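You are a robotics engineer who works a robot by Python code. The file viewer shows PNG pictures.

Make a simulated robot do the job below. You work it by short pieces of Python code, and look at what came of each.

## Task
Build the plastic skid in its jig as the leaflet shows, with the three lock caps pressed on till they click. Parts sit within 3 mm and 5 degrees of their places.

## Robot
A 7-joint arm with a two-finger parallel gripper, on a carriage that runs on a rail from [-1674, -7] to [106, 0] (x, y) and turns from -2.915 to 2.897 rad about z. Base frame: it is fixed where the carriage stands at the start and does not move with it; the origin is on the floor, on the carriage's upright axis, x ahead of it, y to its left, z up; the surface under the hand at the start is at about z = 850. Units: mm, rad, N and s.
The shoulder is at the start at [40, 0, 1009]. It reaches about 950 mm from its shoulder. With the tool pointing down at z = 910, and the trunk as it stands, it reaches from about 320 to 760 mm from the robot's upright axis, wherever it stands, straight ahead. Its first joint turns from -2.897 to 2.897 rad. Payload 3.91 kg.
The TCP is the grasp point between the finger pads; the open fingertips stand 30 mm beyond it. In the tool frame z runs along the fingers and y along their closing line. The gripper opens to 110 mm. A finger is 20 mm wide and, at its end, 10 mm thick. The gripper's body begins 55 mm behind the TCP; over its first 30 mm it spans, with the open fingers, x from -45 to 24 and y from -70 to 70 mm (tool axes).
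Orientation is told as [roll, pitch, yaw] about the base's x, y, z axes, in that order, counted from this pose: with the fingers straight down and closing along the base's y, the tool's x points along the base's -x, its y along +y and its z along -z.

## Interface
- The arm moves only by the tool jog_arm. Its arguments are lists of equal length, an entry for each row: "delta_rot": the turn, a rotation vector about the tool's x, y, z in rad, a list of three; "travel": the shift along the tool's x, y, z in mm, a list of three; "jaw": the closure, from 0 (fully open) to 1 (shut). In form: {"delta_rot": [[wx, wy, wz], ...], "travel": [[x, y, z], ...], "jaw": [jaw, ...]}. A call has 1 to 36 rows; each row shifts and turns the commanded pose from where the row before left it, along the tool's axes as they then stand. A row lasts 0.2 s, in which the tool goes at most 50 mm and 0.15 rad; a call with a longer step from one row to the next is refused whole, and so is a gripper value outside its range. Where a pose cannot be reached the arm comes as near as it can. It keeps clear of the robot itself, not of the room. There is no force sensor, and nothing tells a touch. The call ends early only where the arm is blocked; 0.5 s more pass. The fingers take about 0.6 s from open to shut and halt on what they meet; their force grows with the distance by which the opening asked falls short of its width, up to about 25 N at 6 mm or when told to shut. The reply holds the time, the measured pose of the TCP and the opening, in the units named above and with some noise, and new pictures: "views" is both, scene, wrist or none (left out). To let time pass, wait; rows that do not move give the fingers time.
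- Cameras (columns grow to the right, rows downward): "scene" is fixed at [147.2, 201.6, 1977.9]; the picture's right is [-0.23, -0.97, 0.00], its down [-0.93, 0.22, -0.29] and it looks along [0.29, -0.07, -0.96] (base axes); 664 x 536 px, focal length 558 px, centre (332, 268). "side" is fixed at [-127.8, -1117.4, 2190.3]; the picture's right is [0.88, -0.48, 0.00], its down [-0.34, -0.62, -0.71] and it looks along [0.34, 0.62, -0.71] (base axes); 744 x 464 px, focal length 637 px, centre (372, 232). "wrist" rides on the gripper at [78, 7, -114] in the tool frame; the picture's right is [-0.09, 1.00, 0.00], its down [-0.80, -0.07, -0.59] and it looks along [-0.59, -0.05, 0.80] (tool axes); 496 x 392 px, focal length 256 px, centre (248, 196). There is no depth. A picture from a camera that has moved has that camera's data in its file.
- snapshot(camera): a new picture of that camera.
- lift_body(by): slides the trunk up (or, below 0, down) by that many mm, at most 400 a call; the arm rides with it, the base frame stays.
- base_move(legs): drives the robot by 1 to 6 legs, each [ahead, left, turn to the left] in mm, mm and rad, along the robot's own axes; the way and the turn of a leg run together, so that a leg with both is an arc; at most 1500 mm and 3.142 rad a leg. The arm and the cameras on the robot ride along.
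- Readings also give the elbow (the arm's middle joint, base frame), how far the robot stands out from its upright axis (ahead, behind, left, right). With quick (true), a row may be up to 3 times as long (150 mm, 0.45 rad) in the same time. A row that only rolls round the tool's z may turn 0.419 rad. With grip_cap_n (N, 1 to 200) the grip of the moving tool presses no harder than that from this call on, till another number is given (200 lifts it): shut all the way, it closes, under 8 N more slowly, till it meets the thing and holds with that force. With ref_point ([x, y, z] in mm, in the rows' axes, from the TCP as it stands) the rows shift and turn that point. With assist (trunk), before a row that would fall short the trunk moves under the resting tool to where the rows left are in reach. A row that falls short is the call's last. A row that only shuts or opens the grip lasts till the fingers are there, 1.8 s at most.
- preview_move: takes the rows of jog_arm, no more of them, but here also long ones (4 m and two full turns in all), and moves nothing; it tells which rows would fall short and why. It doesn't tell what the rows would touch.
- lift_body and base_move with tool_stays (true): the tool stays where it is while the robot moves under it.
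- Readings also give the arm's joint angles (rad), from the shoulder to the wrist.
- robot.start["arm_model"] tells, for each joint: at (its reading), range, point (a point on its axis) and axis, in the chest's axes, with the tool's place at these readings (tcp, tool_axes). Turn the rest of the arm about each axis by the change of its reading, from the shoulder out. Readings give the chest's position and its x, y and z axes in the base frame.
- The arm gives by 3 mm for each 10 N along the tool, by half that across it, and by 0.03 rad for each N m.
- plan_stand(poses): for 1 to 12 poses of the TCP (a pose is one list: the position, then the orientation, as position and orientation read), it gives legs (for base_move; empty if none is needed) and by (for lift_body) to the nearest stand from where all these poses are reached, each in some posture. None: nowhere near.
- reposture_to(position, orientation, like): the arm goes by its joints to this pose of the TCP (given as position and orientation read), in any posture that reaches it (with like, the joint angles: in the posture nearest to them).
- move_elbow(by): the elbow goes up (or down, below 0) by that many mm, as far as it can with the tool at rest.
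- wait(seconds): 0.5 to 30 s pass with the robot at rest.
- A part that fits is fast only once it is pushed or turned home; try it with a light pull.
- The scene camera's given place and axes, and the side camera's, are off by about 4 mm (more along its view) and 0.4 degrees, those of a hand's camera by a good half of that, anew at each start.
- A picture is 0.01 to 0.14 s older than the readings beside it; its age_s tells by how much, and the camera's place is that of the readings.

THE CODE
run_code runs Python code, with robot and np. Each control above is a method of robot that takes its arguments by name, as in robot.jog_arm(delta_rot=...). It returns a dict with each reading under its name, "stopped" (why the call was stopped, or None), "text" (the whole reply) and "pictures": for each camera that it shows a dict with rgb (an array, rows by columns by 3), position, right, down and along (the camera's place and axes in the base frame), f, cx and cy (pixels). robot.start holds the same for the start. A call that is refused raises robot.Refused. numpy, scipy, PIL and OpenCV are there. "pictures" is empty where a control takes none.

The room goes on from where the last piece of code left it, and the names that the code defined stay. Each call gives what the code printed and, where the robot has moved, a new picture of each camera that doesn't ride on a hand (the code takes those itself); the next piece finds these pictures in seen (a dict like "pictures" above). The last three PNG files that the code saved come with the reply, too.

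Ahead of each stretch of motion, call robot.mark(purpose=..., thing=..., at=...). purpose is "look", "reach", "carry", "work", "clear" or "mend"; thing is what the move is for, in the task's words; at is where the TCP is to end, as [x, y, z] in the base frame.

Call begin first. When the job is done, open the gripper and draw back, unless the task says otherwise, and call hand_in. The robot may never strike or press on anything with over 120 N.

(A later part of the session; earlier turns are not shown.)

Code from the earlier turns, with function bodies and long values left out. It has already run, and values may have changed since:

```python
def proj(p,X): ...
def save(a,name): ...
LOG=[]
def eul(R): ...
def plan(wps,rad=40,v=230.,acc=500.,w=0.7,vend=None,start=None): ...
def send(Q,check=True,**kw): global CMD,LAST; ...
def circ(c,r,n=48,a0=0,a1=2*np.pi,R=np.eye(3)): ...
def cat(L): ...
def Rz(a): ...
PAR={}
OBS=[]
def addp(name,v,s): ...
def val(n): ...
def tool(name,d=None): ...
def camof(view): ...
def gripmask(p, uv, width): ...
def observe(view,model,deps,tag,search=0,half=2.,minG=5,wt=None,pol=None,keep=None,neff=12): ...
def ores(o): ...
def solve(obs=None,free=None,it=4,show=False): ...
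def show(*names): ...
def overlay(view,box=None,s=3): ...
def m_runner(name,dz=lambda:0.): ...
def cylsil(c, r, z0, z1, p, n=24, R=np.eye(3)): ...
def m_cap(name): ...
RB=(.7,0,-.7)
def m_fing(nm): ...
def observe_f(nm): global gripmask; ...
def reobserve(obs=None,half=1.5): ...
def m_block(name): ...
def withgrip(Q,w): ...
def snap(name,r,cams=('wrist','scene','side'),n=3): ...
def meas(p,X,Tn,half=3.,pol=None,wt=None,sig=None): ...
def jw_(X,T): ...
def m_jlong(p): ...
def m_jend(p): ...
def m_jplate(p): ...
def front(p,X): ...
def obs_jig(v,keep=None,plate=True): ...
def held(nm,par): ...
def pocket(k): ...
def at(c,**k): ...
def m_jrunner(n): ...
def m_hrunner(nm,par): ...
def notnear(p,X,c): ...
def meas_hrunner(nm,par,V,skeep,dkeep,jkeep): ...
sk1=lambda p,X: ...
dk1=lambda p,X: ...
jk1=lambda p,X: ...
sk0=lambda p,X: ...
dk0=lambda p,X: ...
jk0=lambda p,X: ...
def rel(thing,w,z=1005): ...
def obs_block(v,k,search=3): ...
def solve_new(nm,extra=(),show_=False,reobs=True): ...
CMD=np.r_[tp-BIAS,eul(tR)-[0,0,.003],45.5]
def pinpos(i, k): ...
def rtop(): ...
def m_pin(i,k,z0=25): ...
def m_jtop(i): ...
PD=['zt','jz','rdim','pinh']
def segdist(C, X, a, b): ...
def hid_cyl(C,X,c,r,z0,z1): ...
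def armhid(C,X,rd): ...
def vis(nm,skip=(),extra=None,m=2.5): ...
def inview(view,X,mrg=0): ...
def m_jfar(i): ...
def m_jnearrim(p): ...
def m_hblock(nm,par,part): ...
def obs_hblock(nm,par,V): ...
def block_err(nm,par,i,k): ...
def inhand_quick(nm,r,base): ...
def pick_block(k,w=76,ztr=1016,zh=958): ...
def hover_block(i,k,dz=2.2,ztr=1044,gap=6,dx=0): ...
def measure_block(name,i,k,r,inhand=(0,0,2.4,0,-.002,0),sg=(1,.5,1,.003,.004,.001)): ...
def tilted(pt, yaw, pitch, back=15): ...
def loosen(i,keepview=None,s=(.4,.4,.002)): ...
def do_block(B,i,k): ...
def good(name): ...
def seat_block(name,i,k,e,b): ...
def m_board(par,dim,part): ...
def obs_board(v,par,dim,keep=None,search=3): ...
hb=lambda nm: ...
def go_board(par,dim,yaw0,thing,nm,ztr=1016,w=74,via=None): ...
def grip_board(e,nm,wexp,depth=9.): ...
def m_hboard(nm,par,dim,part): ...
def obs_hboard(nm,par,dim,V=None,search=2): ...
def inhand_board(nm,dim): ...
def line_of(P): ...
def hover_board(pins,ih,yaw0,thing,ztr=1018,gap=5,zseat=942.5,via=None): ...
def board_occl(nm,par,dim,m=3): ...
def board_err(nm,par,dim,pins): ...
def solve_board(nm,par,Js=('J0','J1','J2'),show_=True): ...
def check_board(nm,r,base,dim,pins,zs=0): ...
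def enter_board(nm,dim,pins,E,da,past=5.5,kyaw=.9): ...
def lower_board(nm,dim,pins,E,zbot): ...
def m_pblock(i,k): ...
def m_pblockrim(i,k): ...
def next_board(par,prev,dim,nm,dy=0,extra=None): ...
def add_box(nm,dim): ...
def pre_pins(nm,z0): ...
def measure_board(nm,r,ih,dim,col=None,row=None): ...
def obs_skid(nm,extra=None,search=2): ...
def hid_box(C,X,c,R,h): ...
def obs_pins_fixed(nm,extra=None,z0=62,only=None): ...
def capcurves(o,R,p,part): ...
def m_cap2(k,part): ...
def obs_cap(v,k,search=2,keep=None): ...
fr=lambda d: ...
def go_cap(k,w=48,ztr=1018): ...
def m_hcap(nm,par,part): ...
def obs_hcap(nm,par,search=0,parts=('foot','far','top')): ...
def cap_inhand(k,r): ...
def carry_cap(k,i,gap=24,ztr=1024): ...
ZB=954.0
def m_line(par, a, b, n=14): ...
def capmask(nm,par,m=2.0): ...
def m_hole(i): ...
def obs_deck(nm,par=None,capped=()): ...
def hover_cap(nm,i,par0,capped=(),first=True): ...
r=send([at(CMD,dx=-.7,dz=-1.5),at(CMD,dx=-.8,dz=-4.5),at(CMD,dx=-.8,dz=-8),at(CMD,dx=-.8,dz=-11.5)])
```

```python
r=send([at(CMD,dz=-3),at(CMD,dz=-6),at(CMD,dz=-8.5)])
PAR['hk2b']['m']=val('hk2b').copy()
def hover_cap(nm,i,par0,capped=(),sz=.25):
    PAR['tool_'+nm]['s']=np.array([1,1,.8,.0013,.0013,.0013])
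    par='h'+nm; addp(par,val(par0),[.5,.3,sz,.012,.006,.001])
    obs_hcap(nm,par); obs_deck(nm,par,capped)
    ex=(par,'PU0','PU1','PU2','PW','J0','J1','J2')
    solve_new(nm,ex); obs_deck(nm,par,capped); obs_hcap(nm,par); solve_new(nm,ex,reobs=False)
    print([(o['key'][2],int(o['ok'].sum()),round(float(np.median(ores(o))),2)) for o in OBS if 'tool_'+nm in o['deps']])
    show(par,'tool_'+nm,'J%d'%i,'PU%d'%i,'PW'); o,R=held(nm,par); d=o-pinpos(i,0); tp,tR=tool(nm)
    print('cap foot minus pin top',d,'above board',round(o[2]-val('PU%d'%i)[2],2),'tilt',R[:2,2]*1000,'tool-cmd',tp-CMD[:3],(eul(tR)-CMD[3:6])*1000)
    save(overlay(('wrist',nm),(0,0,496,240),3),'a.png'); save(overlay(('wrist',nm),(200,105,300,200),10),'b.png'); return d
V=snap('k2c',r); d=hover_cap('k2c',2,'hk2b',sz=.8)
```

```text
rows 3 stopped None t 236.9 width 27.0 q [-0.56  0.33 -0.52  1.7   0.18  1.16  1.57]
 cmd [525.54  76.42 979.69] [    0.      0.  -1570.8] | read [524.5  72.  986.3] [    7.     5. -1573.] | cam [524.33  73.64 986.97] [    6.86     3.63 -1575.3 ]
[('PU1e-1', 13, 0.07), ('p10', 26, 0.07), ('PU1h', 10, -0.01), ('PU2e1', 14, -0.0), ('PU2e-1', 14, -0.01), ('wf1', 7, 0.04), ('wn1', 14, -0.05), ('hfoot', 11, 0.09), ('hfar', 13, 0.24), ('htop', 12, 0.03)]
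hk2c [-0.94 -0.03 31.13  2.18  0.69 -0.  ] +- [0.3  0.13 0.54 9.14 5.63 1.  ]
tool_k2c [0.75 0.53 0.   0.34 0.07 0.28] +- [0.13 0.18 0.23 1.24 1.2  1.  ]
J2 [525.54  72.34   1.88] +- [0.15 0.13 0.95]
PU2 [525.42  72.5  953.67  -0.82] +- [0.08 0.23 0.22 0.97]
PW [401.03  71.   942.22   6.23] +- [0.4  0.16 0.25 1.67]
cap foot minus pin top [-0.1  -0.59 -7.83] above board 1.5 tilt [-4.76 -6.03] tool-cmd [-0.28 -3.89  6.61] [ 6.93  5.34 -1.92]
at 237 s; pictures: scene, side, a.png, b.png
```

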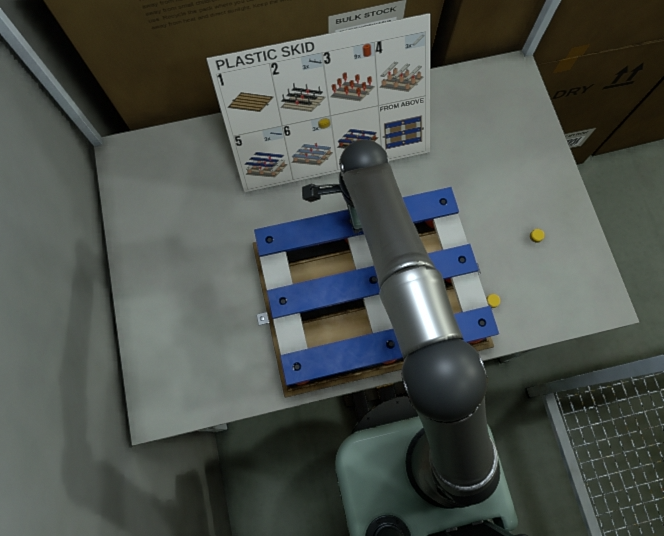

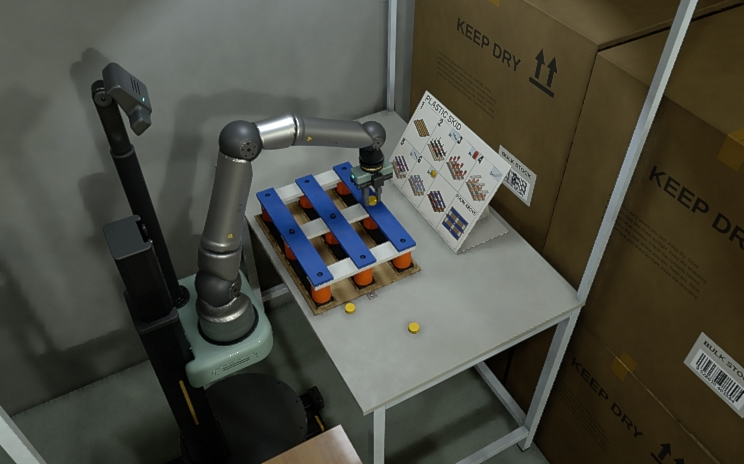

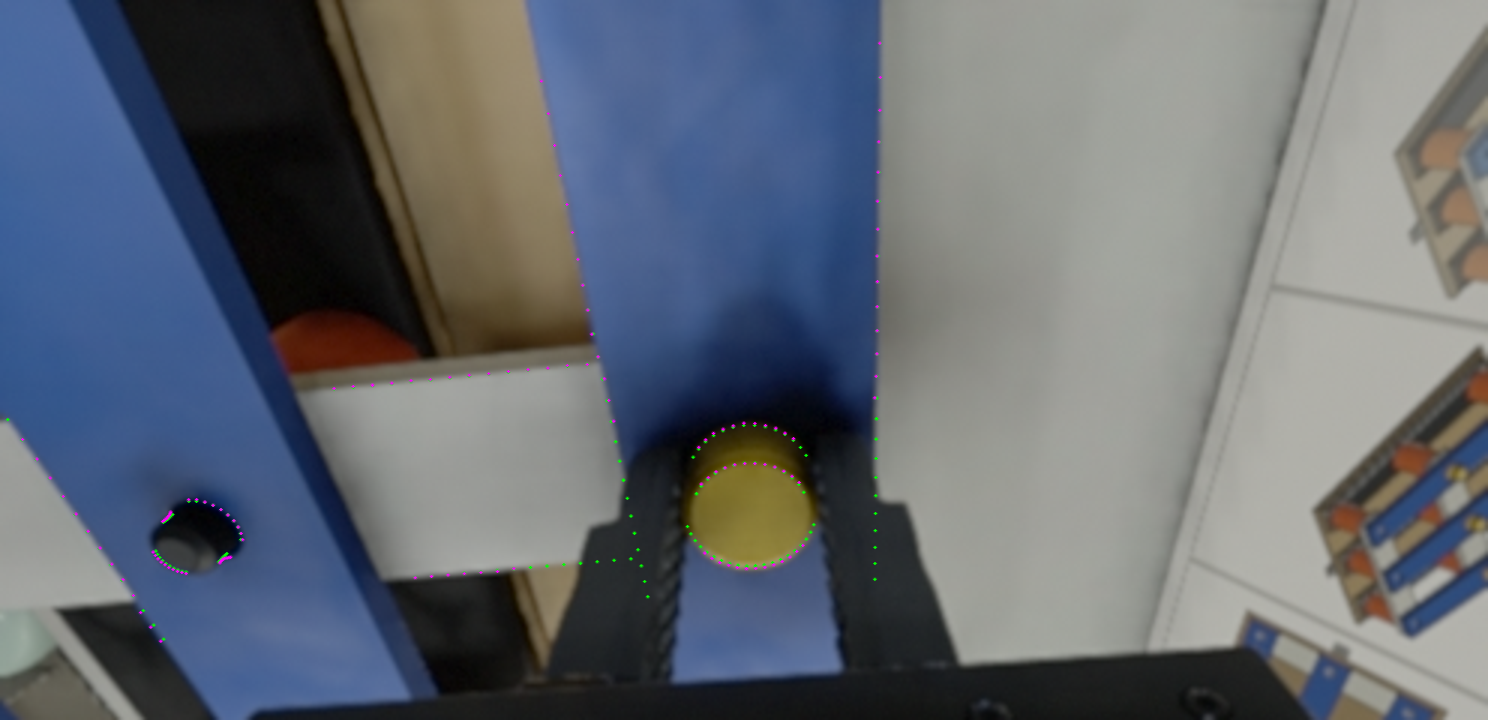

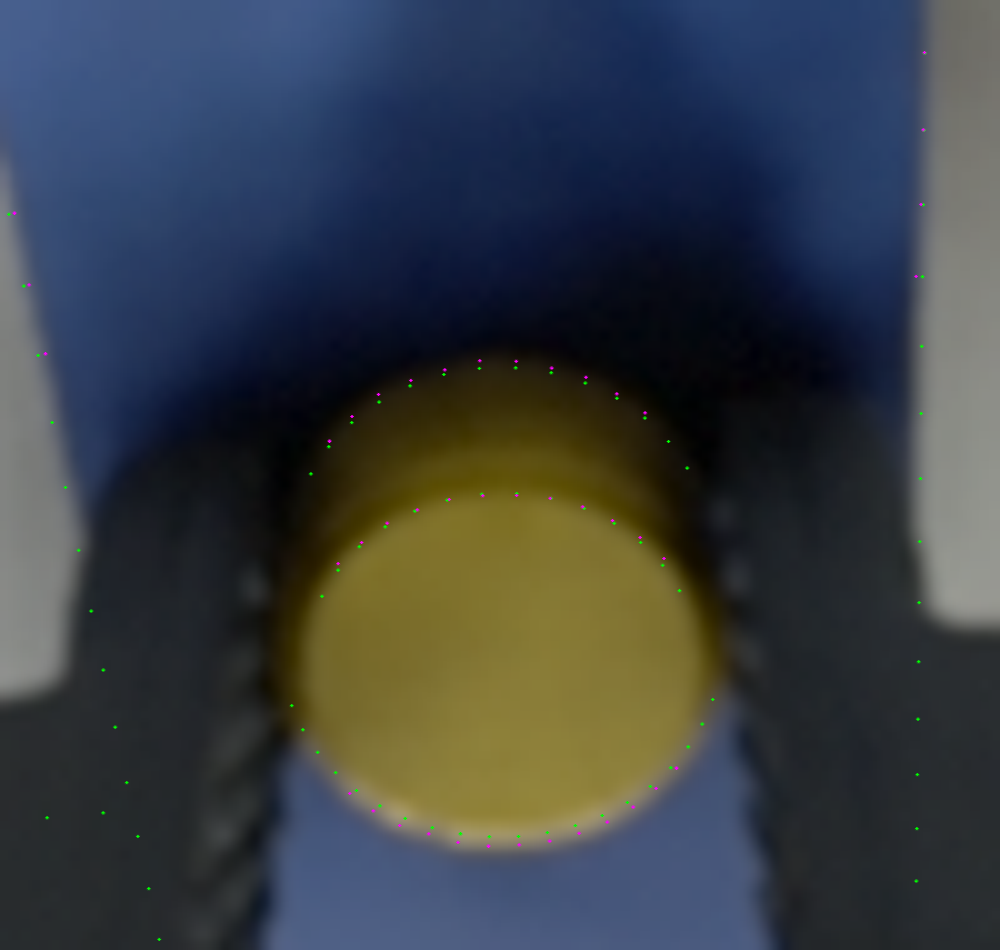

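```python
r=send([at(CMD,z=984),at(CMD,z=988),at(CMD,z=990.7)])
V=snap('k2d',r); d=hover_cap('k2d',2,'hk2c',sz=.8)
```

```text
rows 3 stopped None t 237.7 width 27.0 q [-0.56  0.32 -0.52  1.7   0.18  1.16  1.57]
 cmd [525.54  76.42 990.7 ] [    0.      0.  -1570.8] | read [524.7  72.  986.3] [    2.     5. -1574.] | cam [525.59  73.47 986.97] [    1.12     2.9  -1576.38]
[('PU1e-1', 13, 0.06), ('p10', 26, 0.07), ('PU1h', 10, 0.0), ('PU2e1', 15, -0.03), ('PU2e-1', 15, -0.01), ('wf1', 7, 0.01), ('wn1', 14, -0.02), ('hfoot', 9, 0.14), ('hfar', 13, 0.18), ('htop', 12, 0.02)]
hk2d [-0.52 -0.03 30.22  3.79 -0.52 -0.  ] +- [0.3  0.13 0.54 9.2  5.63 1.  ]
tool_k2d [ 0.67  0.43 -0.1   0.3  -0.04  0.51] +- [0.13 0.18 0.23 1.24 1.2  0.98]
J2 [525.54  72.34   1.88] +- [0.15 0.13 0.95]
PU2 [525.41  72.48 953.62  -0.83] +- [0.07 0.23 0.2  0.88]
PW [401.03  71.03 942.27   6.  ] +- [0.4  0.15 0.24 1.53]
cap foot minus pin top [-0.14 -0.27 -7.02] above board 2.36 tilt [ 1.75 -4.78] tool-cmd [-0.17 -4.   -4.5 ] [ 2.03  5.3  -2.69]
at 238 s; pictures: scene, side, a.png, b.png
```

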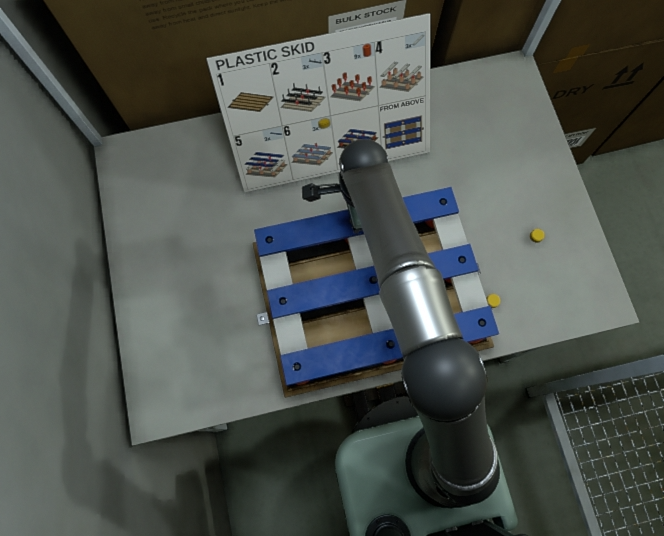

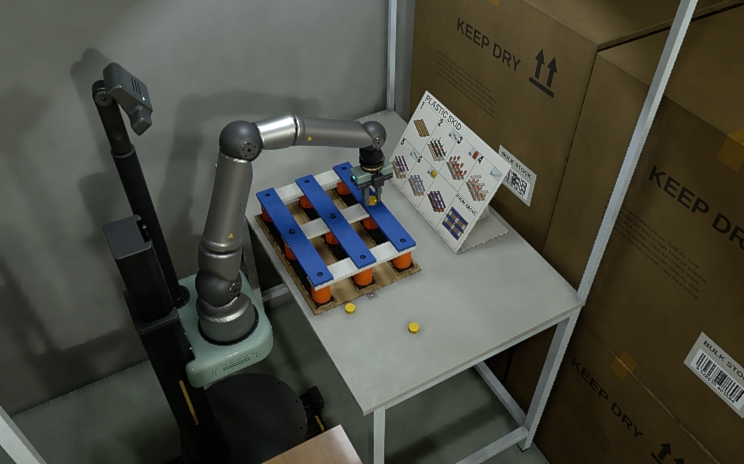

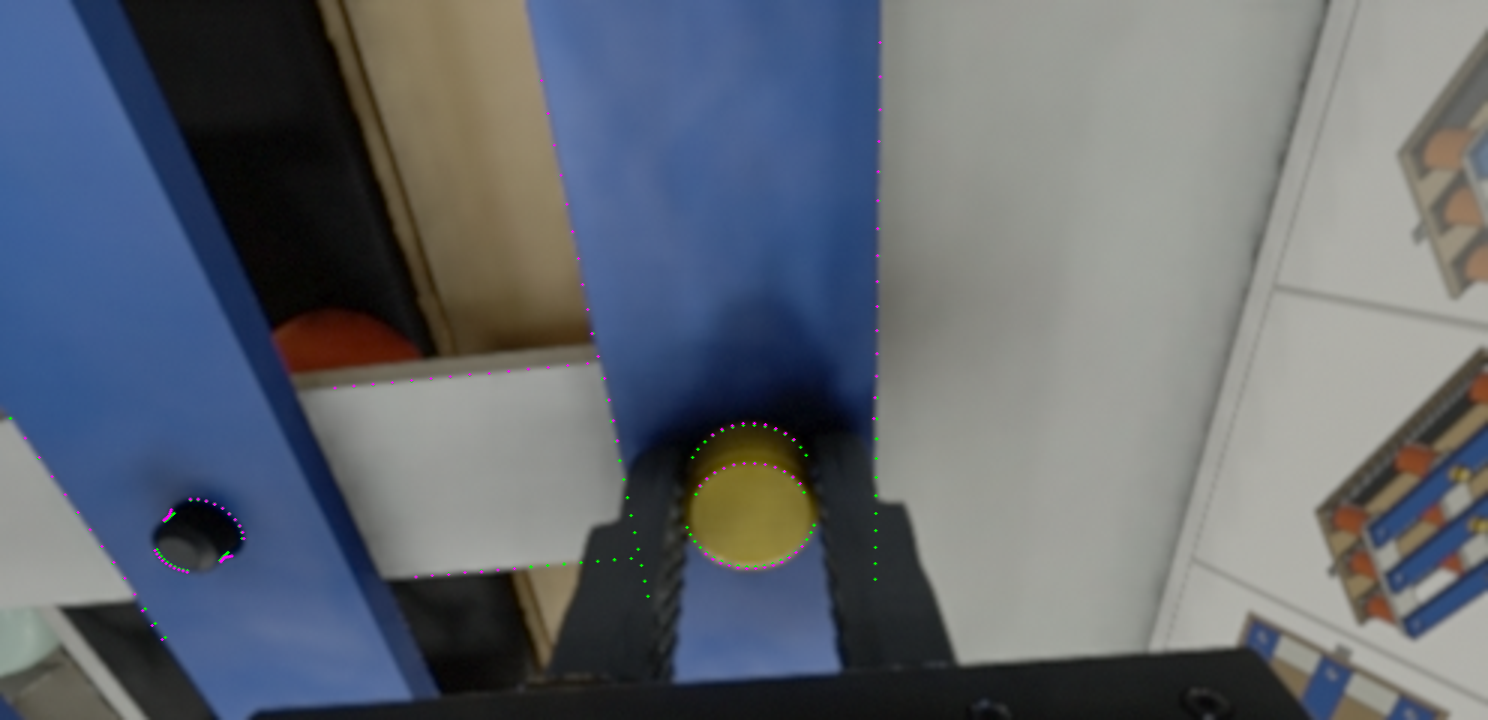

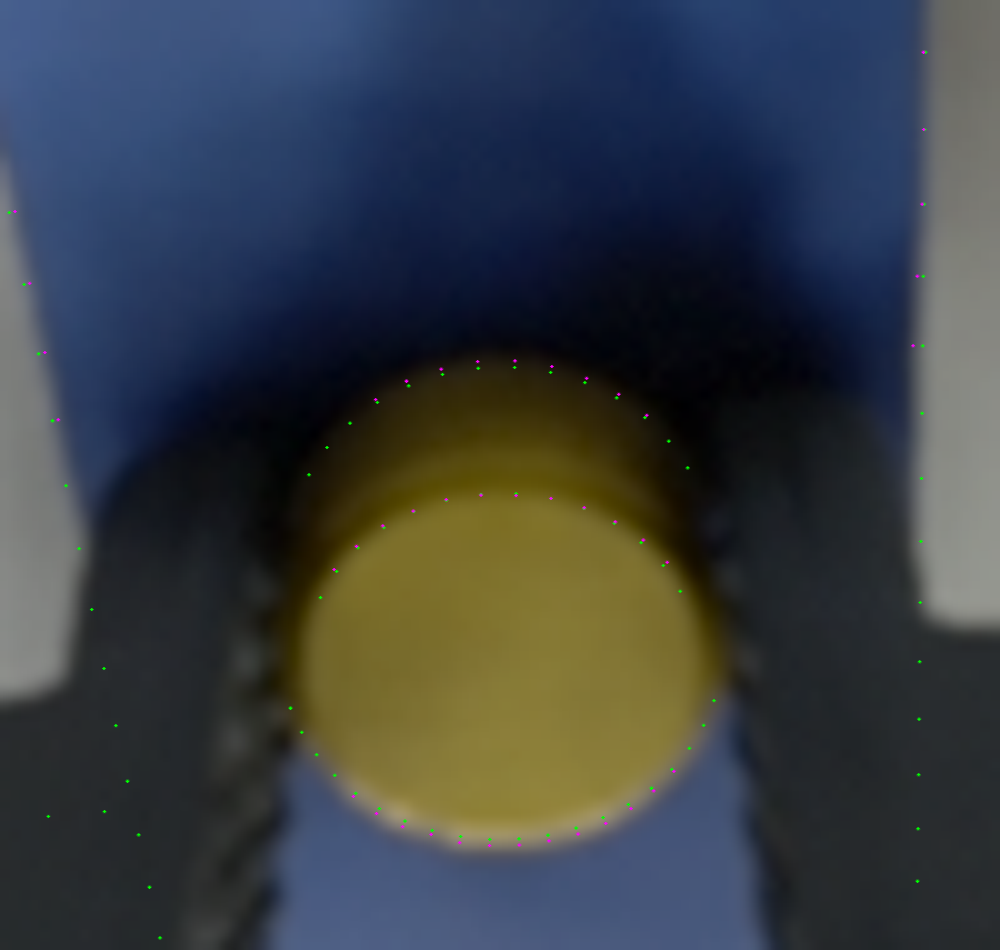

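```python
prev=None
for j,(c,pos,ori,cp,cR) in enumerate(LOG):
    dz=c[2]-prev[2] if prev is not None else 0
    pc=dict(position=cp,right=cR[:,0] if False else None)
    print(j,np.round(c[:3],1),'yaw %.2f w %.0f'%(c[5],c[6]),'dz %.1f'%dz,'read-cmd',np.round(np.array(pos)-c[:3],1),'camz-cmd %.1f'%(cp[2]-c[2]-114))
    prev=c
```

```text
-0.3] camz-cmd -0.1
33 [ 750.6 -331.1  958.1] yaw -0.42 w 80 dz 24.8 read-cmd [-1.  -1.4  1. ] camz-cmd -41.0
34 [ 752.  -330.9  907.6] yaw -0.42 w 72 dz -50.5 read-cmd [-0.8 -1.1 -0.6] camz-cmd -42.4
35 [ 752.  -330.9  907.6] yaw -0.42 w 0 dz 0.0 read-cmd [-0.8 -1.1 -0.5] camz-cmd -42.3
36 [ 520.7  -99.5 1019. ] yaw -0.42 w 0 dz 111.4 read-cmd [-0.1 -2.4 -1.1] camz-cmd -41.6
37 [521.3 -99.1 928.3] yaw -0.42 w 0 dz -90.7 read-cmd [-0.6 -1.  -0.8] camz-cmd -40.0
38 [521.3 -99.1 928.3] yaw -0.42 w 76 dz 0.0 read-cmd [-2.1 -2.1 -3. ] camz-cmd -43.6
39 [ 454.1 -383.   958. ] yaw 0.00 w 76 dz 29.7 read-cmd [ 1.8 -1.5 -2.5] camz-cmd -1.1
40 [ 453.5 -382.2  912. ] yaw 0.00 w 68 dz -46.0 read-cmd [-0.4 -0.6 -1.5] camz-cmd -2.0
41 [ 453.5 -382.2  912. ] yaw 0.00 w 0 dz 0.0 read-cmd [-0.4 -0.3 -1.9] camz-cmd 0.5
42 [ 400.2  247.2 1021.9] yaw 0.00 w 0 dz 109.9 read-cmd [-0.6 -3.2 -1.6] camz-cmd 0.5
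43 [399.5 248.3 932.9] yaw 0.00 w 0 dz -89.0 read-cmd [-1.4 -2.4 -0.6] camz-cmd 1.8
44 [399.5 248.3 932.9] yaw 0.00 w 76 dz 0.0 read-cmd [-0.8 -2.8 -2.3] camz-cmd -1.1
45 [ 359.3 -375.1  958. ] yaw 0.00 w 76 dz 25.1 read-cmd [ 1.  -3.2 -0.6] camz-cmd 0.6
46 [ 360.  -373.7  912. ] yaw 0.00 w 68 dz -46.0 read-cmd [ 0.9 -2.8 -0.5] camz-cmd -0.2
47 [ 360.  -373.7  912. ] yaw 0.00 w 0 dz 0.0 read-cmd [ 0.9 -2.8 -0.5] camz-cmd -0.3
48 [ 399.9   73.  1032.5] yaw 0.00 w 0 dz 120.5 read-cmd [-0.5 -2.  -1.6] camz-cmd 0.9
49 [402.1  73.  931.8] yaw 0.00 w 0 dz -100.7 read-cmd [-0.7 -2.   2.4] camz-cmd 1.2
50 [402.1  73.  931.8] yaw 0.00 w 76 dz 0.0 read-cmd [-1.1 -2.2 -1.3] camz-cmd -0.6
51 [ 345.1 -275.9  958. ] yaw 0.00 w 76 dz 26.2 read-cmd [-0.3 -3.4 -2.1] camz-cmd -0.6
52 [ 345.8 -273.6  912. ] yaw 0.00 w 68 dz -46.0 read-cmd [-1.2 -2.5 -1.3] camz-cmd -0.2
53 [ 345.8 -273.6  912. ] yaw 0.00 w 0 dz 0.0 read-cmd [-1.3 -2.9 -1.2] camz-cmd -0.1
54 [ 400.8 -102.7 1022.1] yaw 0.00 w 0 dz 110.1 read-cmd [-1.2 -4.  -1.9] camz-cmd 0.4
55 [ 402.7 -101.   932.3] yaw 0.00 w 0 dz -89.8 read-cmd [-0.4 -4.2  1.1] camz-cmd 1.6
56 [ 402.7 -101.   932.3] yaw 0.00 w 76 dz 0.0 read-cmd [-1.7 -3.9 -1.7] camz-cmd -0.6
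57 [ 263.1 -187.9  958. ] yaw 0.00 w 76 dz 25.7 read-cmd [-1.5 -3.8 -1.7] camz-cmd 0.1
58 [ 264.7 -187.   912. ] yaw 0.00 w 68 dz -46.0 read-cmd [-0.7 -2.6 -0.7] camz-cmd -0.2
59 [ 264.7 -187.   912. ] yaw 0.00 w 0 dz 0.0 read-cmd [-0.4 -2.6 -0.7] camz-cmd -0.2
60 [ 274.8  248.7 1021.5] yaw 0.00 w 0 dz 109.5 read-cmd [-1.4 -2.8  0.1] camz-cmd -0.1
61 [277.  249.1 932. ] yaw 0.00 w 0 dz -89.5 read-cmd [-1.2 -3.5  1. ] camz-cmd 1.1
62 [277.  249.1 932. ] yaw 0.00 w 76 dz 0.0 read-cmd [-0.5 -3.3  0.4] camz-cmd 0.1
63 [ 268.6 -302.4  958. ] yaw 0.00 w 76 dz 26.0 read-cmd [-0.5 -2.8 -2.2] camz-cmd -2.0
64 [ 268.6 -302.3  912. ] yaw 0.00 w 68 dz -46.0 read-cmd [-0.2 -3.5 -1.7] camz-cmd 0.1
65 [ 268.6 -302.3  912. ] yaw 0.00 w 0 dz 0.0 read-cmd [-0.3 -3.4 -1.8] camz-cmd 0.0
66 [ 276.5   74.  1032.1] yaw 0.00 w 0 dz 120.1 read-cmd [-1.1 -2.  -0.4] camz-cmd 1.1
67 [276.7  74.  932.3] yaw 0.00 w 0 dz -99.8 read-cmd [-1.4 -2.3  0.1] camz-cmd 1.6
68 [276.7  74.  932.3] yaw 0.00 w 76 dz 0.0 read-cmd [-1.  -1.8 -1.2] camz-cmd -1.2
69 [ 245.4 -394.8  958. ] yaw 0.00 w 76 dz 25.7 read-cmd [-1.9 -3.8 -1.2] camz-cmd -0.1
70 [ 245.6 -394.7  912. ] yaw 0.00 w 68 dz -46.0 read-cmd [ 1.  -3.1 -1.9] camz-cmd -0.2
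71 [ 245.6 -394.7  912. ] yaw 0.00 w 0 dz 0.0 read-cmd [ 1.1 -3.1 -2. ] camz-cmd -0.3
72 [ 277.2 -100.9 1021.5] yaw 0.00 w 0 dz 109.5 read-cmd [-0.9 -3.7 -2.3] camz-cmd -0.6
73 [ 278.3 -101.4  933.6] yaw 0.00 w 0 dz -87.9 read-cmd [-1.1 -2.7 -1. ] camz-cmd 0.5
74 [ 278.3 -101.4  933.6] yaw 0.00 w 76 dz 0.0 read-cmd [-1.1 -2.6 -0.9] camz-cmd 0.5
75 [ 628.1 -290.4  931.7] yaw -1.57 w 74 dz -1.9 read-cmd [-0.6 -5.8 -0.4] camz-cmd 0.9
76 [ 628.2 -288.9  906. ] yaw -1.57 w 68 dz -25.6 read-cmd [-0.5 -3.6  0.5] camz-cmd 1.6
77 [ 628.2 -288.9  906. ] yaw -1.57 w 0 dz 0.0 read-cmd [-0.2 -3.6  0.6] camz-cmd 1.6
78 [400.6 249.7 992. ] yaw 0.00 w 0 dz 86.0 read-cmd [-0.8 -3.7 -1.3] camz-cmd -0.7
79 [399.3 249.6 981.7] yaw 0.01 w 0 dz -10.3 read-cmd [ 1.2 -2.5 -1.4] camz-cmd 0.1
80 [399.3 249.6 964.5] yaw 0.01 w 0 dz -17.2 read-cmd [-0.1 -3.1  0.2] camz-cmd 0.5
81 [399.3 249.6 964.5] yaw 0.01 w 74 dz 0.0 read-cmd [-0.7 -3.3 -2.8] camz-cmd -0.4
82 [ 628.  -286.1  919.7] yaw -1.57 w 74 dz -44.8 read-cmd [-0.8 -4.4  0.1] camz-cmd 1.7
83 [ 627.4 -286.8  893.4] yaw -1.57 w 68 dz -26.3 read-cmd [-0.7 -3.4  1.2] camz-cmd 2.1
84 [ 627.4 -286.8  893.4] yaw -1.57 w 0 dz 0.0 read-cmd [-0.6 -3.4  1.2] camz-cmd 2.1
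85 [ 400.1   74.5 1002.2] yaw 0.01 w 0 dz 108.8 read-cmd [-0.8 -3.3 -0.1] camz-cmd -0.7
86 [400.9  74.9 991. ] yaw 0.01 w 0 dz -11.2 read-cmd [-1.7 -3.9 -0.9] camz-cmd -1.0
87 [400.9  74.9 964.3] yaw 0.01 w 0 dz -26.7 read-cmd [-0.8 -3.1 -0.8] camz-cmd -0.7
88 [400.9  74.9 964.3] yaw 0.01 w 74 dz 0.0 read-cmd [-0.8 -3.1 -0.9] camz-cmd -0.7
89 [ 627.3 -283.8  907.9] yaw -1.57 w 74 dz -56.4 read-cmd [-0.9 -3.2  1.1] camz-cmd 1.8
90 [ 627.5 -284.2  880.5] yaw -1.57 w 68 dz -27.5 read-cmd [-1.1 -4.   1.4] camz-cmd 1.3
91 [ 627.5 -284.2  880.5] yaw -1.57 w 0 dz 0.0 read-cmd [-1.  -4.   1.4] camz-cmd 1.3
92 [ 401.9 -100.4  990.7] yaw 0.01 w 0 dz 110.3 read-cmd [-0.2 -5.   0.8] camz-cmd 0.5
93 [402.1 -99.5 978.8] yaw 0.00 w 0 dz -12.0 read-cmd [-1.8 -4.2 -0.5] camz-cmd 0.7
94 [402.1 -99.5 962.1] yaw 0.00 w 0 dz -16.7 read-cmd [-0.6 -4.  -0.5] camz-cmd 1.0
95 [402.1 -99.5 962.1] yaw 0.00 w 70 dz 0.0 read-cmd [-1.6 -2.9 -0.5] camz-cmd 1.3
96 [626.1  99.8 931.4] yaw -1.57 w 72 dz -30.7 read-cmd [-0.7 -4.3  0.3] camz-cmd 1.3
97 [626.3 100.7 904.6] yaw -1.57 w 66 dz -26.8 read-cmd [-1.6 -4.1 -1.1] camz-cmd -0.4
98 [626.3 100.7 904.6] yaw -1.57 w 0 dz 0.0 read-cmd [-1.6 -4.1 -1.1] camz-cmd -0.4
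99 [ 276.1   75.  1000.8] yaw -1.57 w 0 dz 96.2 read-cmd [-1.4 -3.8 -1.1] camz-cmd -0.1
100 [276.   74.8 981.2] yaw -1.57 w 0 dz -19.5 read-cmd [-0.5 -3.1 -1.1] camz-cmd -0.7
101 [276.   74.8 975.8] yaw -1.57 w 0 dz -5.4 read-cmd [-0.6 -4.7 -2.2] camz-cmd -0.9
102 [276.   74.8 975.8] yaw -1.57 w 72 dz 0.0 read-cmd [-0.5 -4.6 -2.1] camz-cmd -0.8
103 [626.2 103.4 919.4] yaw -1.57 w 72 dz -56.4 read-cmd [ 0.4 -2.6 -2.6] camz-cmd -1.3
104 [625.7 102.8 894.9] yaw -1.57 w 66 dz -24.4 read-cmd [ 0.3 -3.7 -0.2] camz-cmd 0.9
105 [625.7 102.8 894.9] yaw -1.57 w 0 dz 0.0 read-cmd [ 0.3 -3.8 -0.4] camz-cmd 0.7
106 [ 401.    73.9 1002.5] yaw -1.57 w 0 dz 107.6 read-cmd [-1.8 -4.2 -1.1] camz-cmd -0.1
107 [401.4  73.7 983.6] yaw -1.57 w 0 dz -18.9 read-cmd [-0.2 -2.4 -2.4] camz-cmd -0.3
108 [401.4  73.7 977.2] yaw -1.57 w 0 dz -6.4 read-cmd [-0.  -3.2 -0.4] camz-cmd 0.6
109 [401.4  73.7 977.2] yaw -1.57 w 72 dz 0.0 read-cmd [-0.  -3.3 -0.4] camz-cmd 0.6
110 [625.9 106.  907.7] yaw -1.57 w 70 dz -69.6 read-cmd [-1.1 -4.3 -0.3] camz-cmd 1.4
111 [625.6 106.3 881.9] yaw -1.57 w 64 dz -25.8 read-cmd [-1.1 -3.7  0.1] camz-cmd 0.0
112 [625.6 106.3 881.9] yaw -1.57 w 0 dz 0.0 read-cmd [-1.1 -3.8  0.2] camz-cmd 0.0
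113 [ 525.7   75.5 1001.6] yaw -1.57 w 0 dz 119.8 read-cmd [-0.1 -3.5 -0.4] camz-cmd -0.0
114 [525.3  75.8 982. ] yaw -1.57 w 0 dz -19.6 read-cmd [ 0.4 -3.8  0.9] camz-cmd -0.2
115 [525.3  75.8 975.1] yaw -1.57 w 0 dz -6.9 read-cmd [ 0.3 -4.4 -0. ] camz-cmd 1.6
116 [525.3  75.8 975.1] yaw -1.57 w 70 dz 0.0 read-cmd [-0.2 -2.5 -0.7] camz-cmd -0.4
117 [ 438.1 -208.5  908.1] yaw -1.57 w 48 dz -67.0 read-cmd [-0.8 -2.  -1.3] camz-cmd -0.8
118 [ 437.4 -209.1  885.1] yaw -1.57 w 42 dz -23.0 read-cmd [-1.2 -2.1 -3.2] camz-cmd -0.7
119 [ 437.4 -209.1  885.1] yaw -1.57 w 17 dz 0.0 read-cmd [-1.2 -2.1 -3.2] camz-cmd -0.7
120 [ 525.8   76.4 1022.6] yaw -1.57 w 17 dz 137.5 read-cmd [-1.3 -4.  -0.2] camz-cmd 1.5
121 [526.3  76.4 999.7] yaw -1.57 w 17 dz -22.9 read-cmd [-0.6 -5.5 -0.3] camz-cmd 1.6
122 [525.5  76.4 988.2] yaw -1.57 w 17 dz -11.5 read-cmd [-0.5 -5.1  2.5] camz-cmd 2.7
123 [525.5  76.4 979.7] yaw -1.57 w 17 dz -8.5 read-cmd [-1.  -4.4  6.6] camz-cmd 7.6
124 [525.5  76.4 990.7] yaw -1.57 w 17 dz 11.0 read-cmd [-0.8 -4.4 -4.4] camz-cmd -3.5
at 238 s; pictures: none, as the robot has not moved
```

```python
prev=None
for j,(c,pos,ori,cp,cR) in enumerate(LOG[:33]):
    dz=c[2]-prev[2] if prev is not None else 0
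    print(j,np.round(c[:3],1),'yaw %.2f w %.0f'%(c[5],c[6]),'dz %.1f'%dz,'read-cmd',np.round(np.array(pos)-c[:3],1))
    prev=c
r=robot.snapshot(camera='wrist'); print(r['text'])
show('pinh','rdim','bh','jz','udim','wdim')
```

```text
0 [ 452.   377.4 1000. ] yaw 1.55 w 44 dz 0.0 read-cmd [ 0.1  0.1 -1.6]
1 [452.  377.4 937. ] yaw 1.55 w 0 dz -63.0 read-cmd [ 0.  -0.4 -1.2]
2 [277.3  72.  968. ] yaw 0.01 w 0 dz 31.0 read-cmd [-0.9 -1.  -0.6]
3 [275.1  72.5 949.5] yaw 0.01 w 0 dz -18.5 read-cmd [-0.1 -1.3 -0.3]
4 [274.7  72.3 941.2] yaw 0.00 w 0 dz -8.3 read-cmd [-0.1 -1.6  1.6]
5 [274.7  72.3 941.2] yaw 0.00 w 44 dz 0.0 read-cmd [-1.9 -2.6 -2.1]
6 [469.6 468.7 998. ] yaw 1.59 w 44 dz 56.8 read-cmd [-0.   0.1 -0.5]
7 [470.3 468.9 937. ] yaw 1.59 w 0 dz -61.0 read-cmd [-0.7 -1.3 -0.6]
8 [400.4  72.1 957. ] yaw 0.00 w 0 dz 20.0 read-cmd [ 0.5 -1.3 -0.5]
9 [398.4  73.3 942.2] yaw -0.00 w 0 dz -14.8 read-cmd [ 0.2 -1.7  3.5]
10 [399.5  72.8 949.5] yaw -0.00 w 0 dz 7.3 read-cmd [-0.5 -1.7 -1.2]
11 [399.5  72.6 942.5] yaw -0.00 w 0 dz -7.0 read-cmd [ 0.  -1.7  1.1]
12 [399.5  72.6 942.5] yaw -0.00 w 44 dz 0.0 read-cmd [-0.1 -1.4 -0.8]
13 [454.3 546.2 994. ] yaw 1.57 w 44 dz 51.5 read-cmd [-0.9  0.1 -1.5]
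14 [455.2 546.5 937.5] yaw 1.57 w 0 dz -56.5 read-cmd [-1.  -1.6 -1. ]
15 [523.6  73.5 955. ] yaw -0.00 w 0 dz 17.5 read-cmd [-0.6 -1.3 -1.6]
16 [525.1  73.  952. ] yaw -0.01 w 0 dz -3.0 read-cmd [-0.9 -1.6 -1.3]
17 [525.1  73.  943.7] yaw -0.01 w 0 dz -8.3 read-cmd [-0.9  0.4  0.1]
18 [525.1  73.  943.7] yaw -0.01 w 44 dz 0.0 read-cmd [-0.5  0.1 -1.7]
19 [ 518.1 -174.3  912. ] yaw -0.00 w 0 dz -31.7 read-cmd [-0.1 -7.2 23.9]
20 [ 484.4 -232.9  958. ] yaw -0.00 w 76 dz 46.0 read-cmd [ 0.1 -1.2 -0.8]
21 [ 484.2 -233.8  912. ] yaw 0.00 w 70 dz -46.0 read-cmd [-0.9 -0.8 -1.7]
22 [ 484.2 -233.8  912. ] yaw 0.00 w 0 dz 0.0 read-cmd [-1.  -0.8 -1.6]
23 [ 525.9  247.8 1020.5] yaw 0.00 w 0 dz 108.5 read-cmd [-0.5 -0.9  0.7]
24 [ 525.8  248.3 1005.5] yaw 0.00 w 0 dz -15.0 read-cmd [ 0.1 -1.1  0.9]
25 [525.8 248.3 931.1] yaw 0.00 w 0 dz -74.4 read-cmd [-0.3 -0.4  2.4]
26 [525.8 248.3 931.1] yaw 0.00 w 76 dz 0.0 read-cmd [-0.4 -0.5  2.8]
27 [ 529.7 -307.2  958. ] yaw 0.00 w 76 dz 26.9 read-cmd [ 1.2 -2.  -2.2]
28 [ 529.3 -306.6  912. ] yaw 0.00 w 68 dz -46.0 read-cmd [-0.5 -0.2 -0.5]
29 [ 529.3 -306.6  912. ] yaw 0.00 w 0 dz 0.0 read-cmd [-0.2 -0.9 -0.5]
30 [ 526.1   73.3 1031.8] yaw 0.00 w 0 dz 119.8 read-cmd [-1.6  0.1  2. ]
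31 [526.1  73.  933.3] yaw 0.00 w 0 dz -98.5 read-cmd [ 0.1 -0.6  1.5]
32 [526.1  73.  933.3] yaw 0.00 w 76 dz 0.0 read-cmd [ 0.6 -0.8 -0.3]
taken
pinh [83.29 93.9   1.42] +- [1.1  1.13 0.48]
rdim [400.34  49.88   9.31 175.01   6.52] +- [0.26 0.13 0.32 0.11 0.04]
bh [60.18] +- [0.72]
jz [8.67] +- [1.08]
udim [398.16  54.9  174.85   7.15  12.  ] +- [0.46 0.42 0.11 0.18 0.5 ]
wdim [301.75  50.36 125.21   6.89  12.  ] +- [0.48 0.44 0.1  0.18 0.5 ]
at 238 s; pictures: none, as the robot has not moved
```

```python
robot.mark(purpose='work',thing='yellow lock cap',at=[525.5,72.3,998.5])
r=send([at(CMD,w=37)],check=False)
r=send([at(CMD,dz=7),at(CMD,dz=14)])
def m_fcap(par,part):
    return lambda p:capcurves(val(par),np.eye(3),p,part)
def fixed_cap(nm,i,capped=(),prior=None,parts=('foot','far','top')):
    PAR['tool_'+nm]['s']=np.array([1,1,.8,.0013,.0013,.0013]); P=pinpos(i,0); par='K'+nm
    addp(par,prior if prior is not None else [P[0],P[1],955.],[.5,.3,2.])
    ex=(par,'PU0','PU1','PU2','PW','J0','J1','J2'); v=('wrist',nm)
    for it in range(2):
        obs_deck(nm,None,tuple(capped)+(i,))
        for part in parts: observe(v,m_fcap(par,part),[par,'kdim'],'k'+part,half=2.5 if part!='top' else 1.8,minG=3 if part=='top' else 6,neff=4,wt=RB if part=='far' else None)
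        solve_new(nm,ex,reobs=False)
    print([(o['key'][2],int(o['ok'].sum()),round(float(np.median(ores(o))),2)) for o in OBS if 'tool_'+nm in o['deps']])
    show(par,'tool_'+nm,'PU%d'%i); tp,tR=tool(nm)
    print('cap foot minus pin top',val(par)-P,'above board',round(val(par)[2]-val('PU%d'%i)[2],2),'tool',tp,'tool-cmd',tp-CMD[:3],(eul(tR)-CMD[3:6])*1000)
    save(overlay(v,(0,0,496,240),3),'a.png'); save(overlay(v,(200,105,300,200),10),'b.png')
V=snap('k2e',r); fixed_cap('k2e',2)
```

```text
rows 1 stopped None t 238.4 width 37.2 q [-0.56  0.32 -0.52  1.69  0.18  1.17  1.57]
 cmd [525.54  76.42 990.7 ] [    0.      0.  -1570.8] | read [524.7  73.1 989.4] [    2.     5. -1574.] | cam [524.12  73.61 992.29] [    2.59     2.52 -1574.29]
rows 2 stopped None t 239.1 width 37.2 q [-0.56  0.31 -0.52  1.66  0.17  1.21  1.58]
 cmd [ 525.54   76.42 1004.7 ] [    0.      0.  -1570.8] | read [ 526.5   71.6 1003.4] [    2.     5. -1574.] | cam [ 524.69   73.51 1004.94] [    1.96     3.22 -1576.38]
[('PU1e-1', 18, 0.11), ('p10', 26, 0.06), ('PU1h', 10, -0.0), ('PU2e1', 16, 0.01), ('PU2e-1', 16, -0.02), ('wf1', 6, 0.06), ('wn1', 14, -0.0), ('kfoot', 14, 0.1), ('kfar', 20, 0.05), ('ktop', 14, -0.04)]
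Kk2e [525.41  72.42 957.04] +- [0.14 0.26 0.64]
tool_k2e [-1.03  0.86 -0.01 -0.17  0.37 -0.35] +- [0.14 0.18 0.25 1.24 1.21 0.96]
PU2 [525.41  72.48 953.6   -0.83] +- [0.06 0.23 0.19 0.8 ]
cap foot minus pin top [-0.12  0.07 -5.96] above board 3.44 tool [ 525.47   72.46 1003.39] tool-cmd [-0.07 -3.96 -1.31] [ 1.63  4.82 -3.56]
at 239 s; pictures: scene, side, a.png, b.png
```

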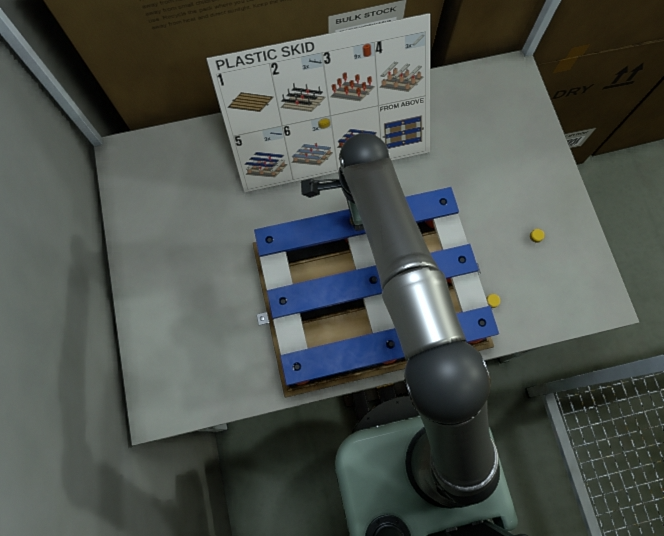

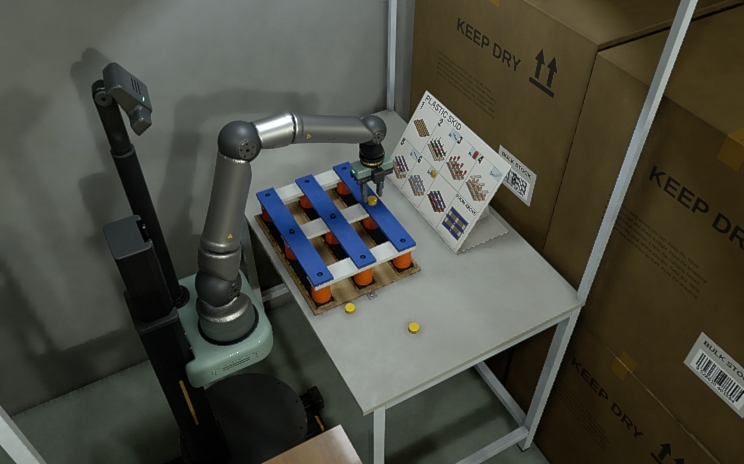

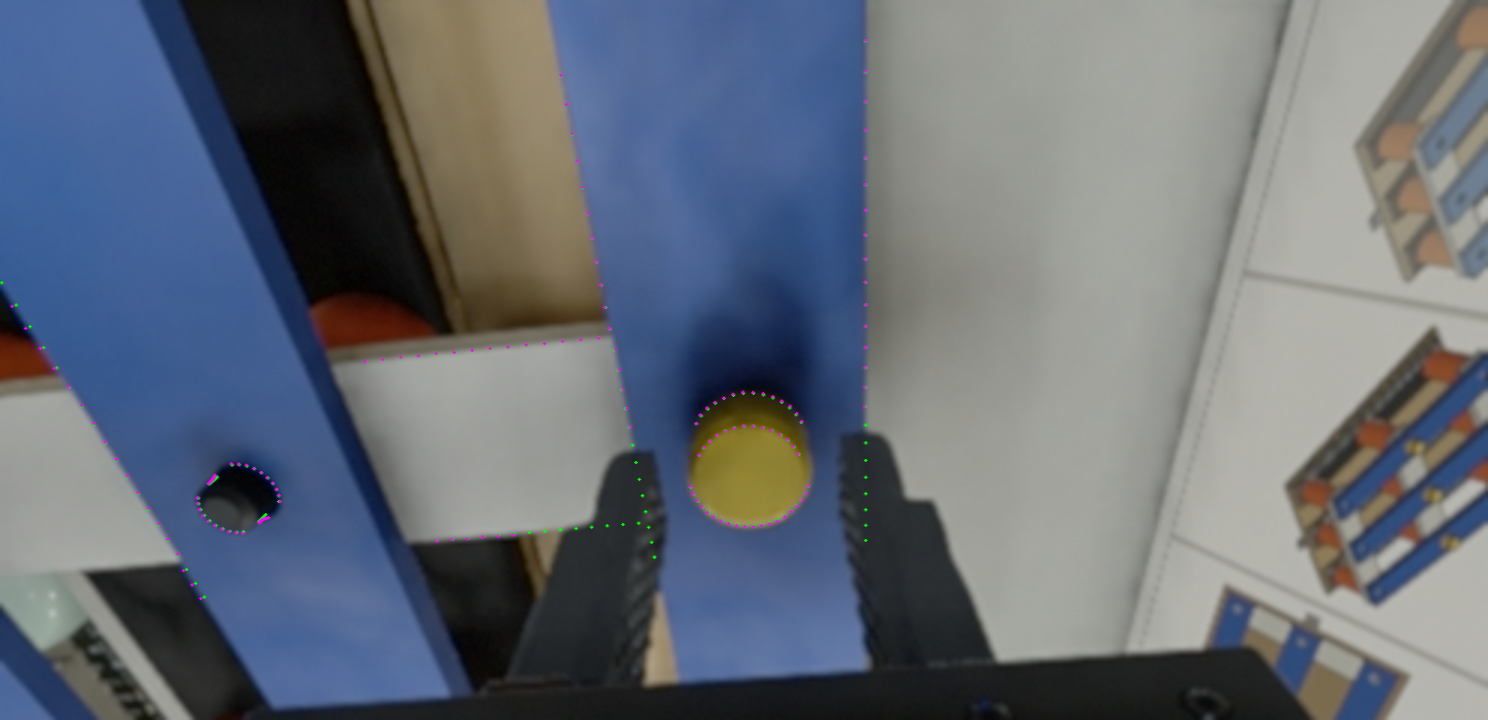

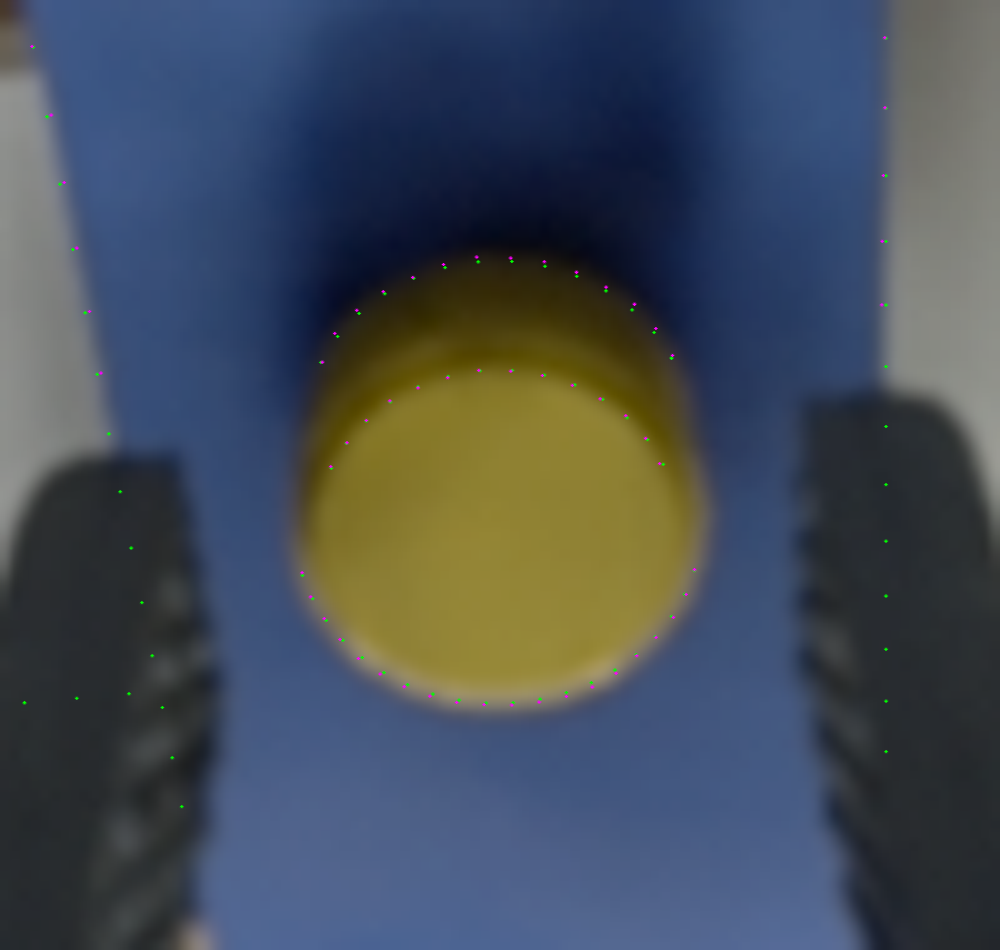

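```python
r=send([at(CMD,w=0)],check=False); print(r['gripper_width'])
assert r['gripper_width']<3
r=send([at(CMD,z=1000.5),at(CMD,z=995),at(CMD,z=989.5),at(CMD,z=985)])
V=snap('k2f',r); fixed_cap('k2f',2,parts=('foot','top'),prior=[525.41,72.35,956])
```

```text
rows 1 stopped None t 240.0 width 0.0 q [-0.56  0.31 -0.52  1.66  0.17  1.21  1.58]
 cmd [ 525.54   76.42 1004.7 ] [    0.      0.  -1570.8] | read [ 526.6   71.6 1003.4] [    2.     5. -1574.] | cam [ 524.77   73.51 1004.94] [    1.9      3.22 -1576.49]
0.0
rows 4 stopped None t 241.0 width 0.0 q [-0.56  0.32 -0.52  1.67  0.17  1.19  1.58]
 cmd [525.54  76.42 985.  ] [    0.      0.  -1570.8] | read [ 524.8   72.7 1000.9] [   11.     6. -1573.] | cam [ 523.96   72.79 1001.51] [   12.01     4.05 -1574.81]
[('PU1e-1', 17, 0.07), ('p10', 26, 0.08), ('PU1h', 10, -0.02), ('PU2e1', 20, 0.02), ('PU2e-1', 19, -0.04), ('wf1', 12, 0.12), ('wn1', 14, -0.02), ('kfoot', 11, 0.0)]
Kk2f [525.66  72.33 956.23] +- [0.2  0.28 0.88]
tool_k2f [ 0.58 -0.13 -0.67 -0.48 -0.43 -0.5 ] +- [0.14 0.18 0.24 1.24 1.21 0.93]
PU2 [525.41  72.47 953.58  -0.75] +- [0.06 0.22 0.19 0.73]
cap foot minus pin top [ 0.12 -0.01 -6.77] above board 2.65 tool [ 525.38   72.57 1000.23] tool-cmd [-0.15 -3.85 15.23] [11.44  5.52 -2.7 ]
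at 241 s; pictures: scene, side, a.png, b.png
```

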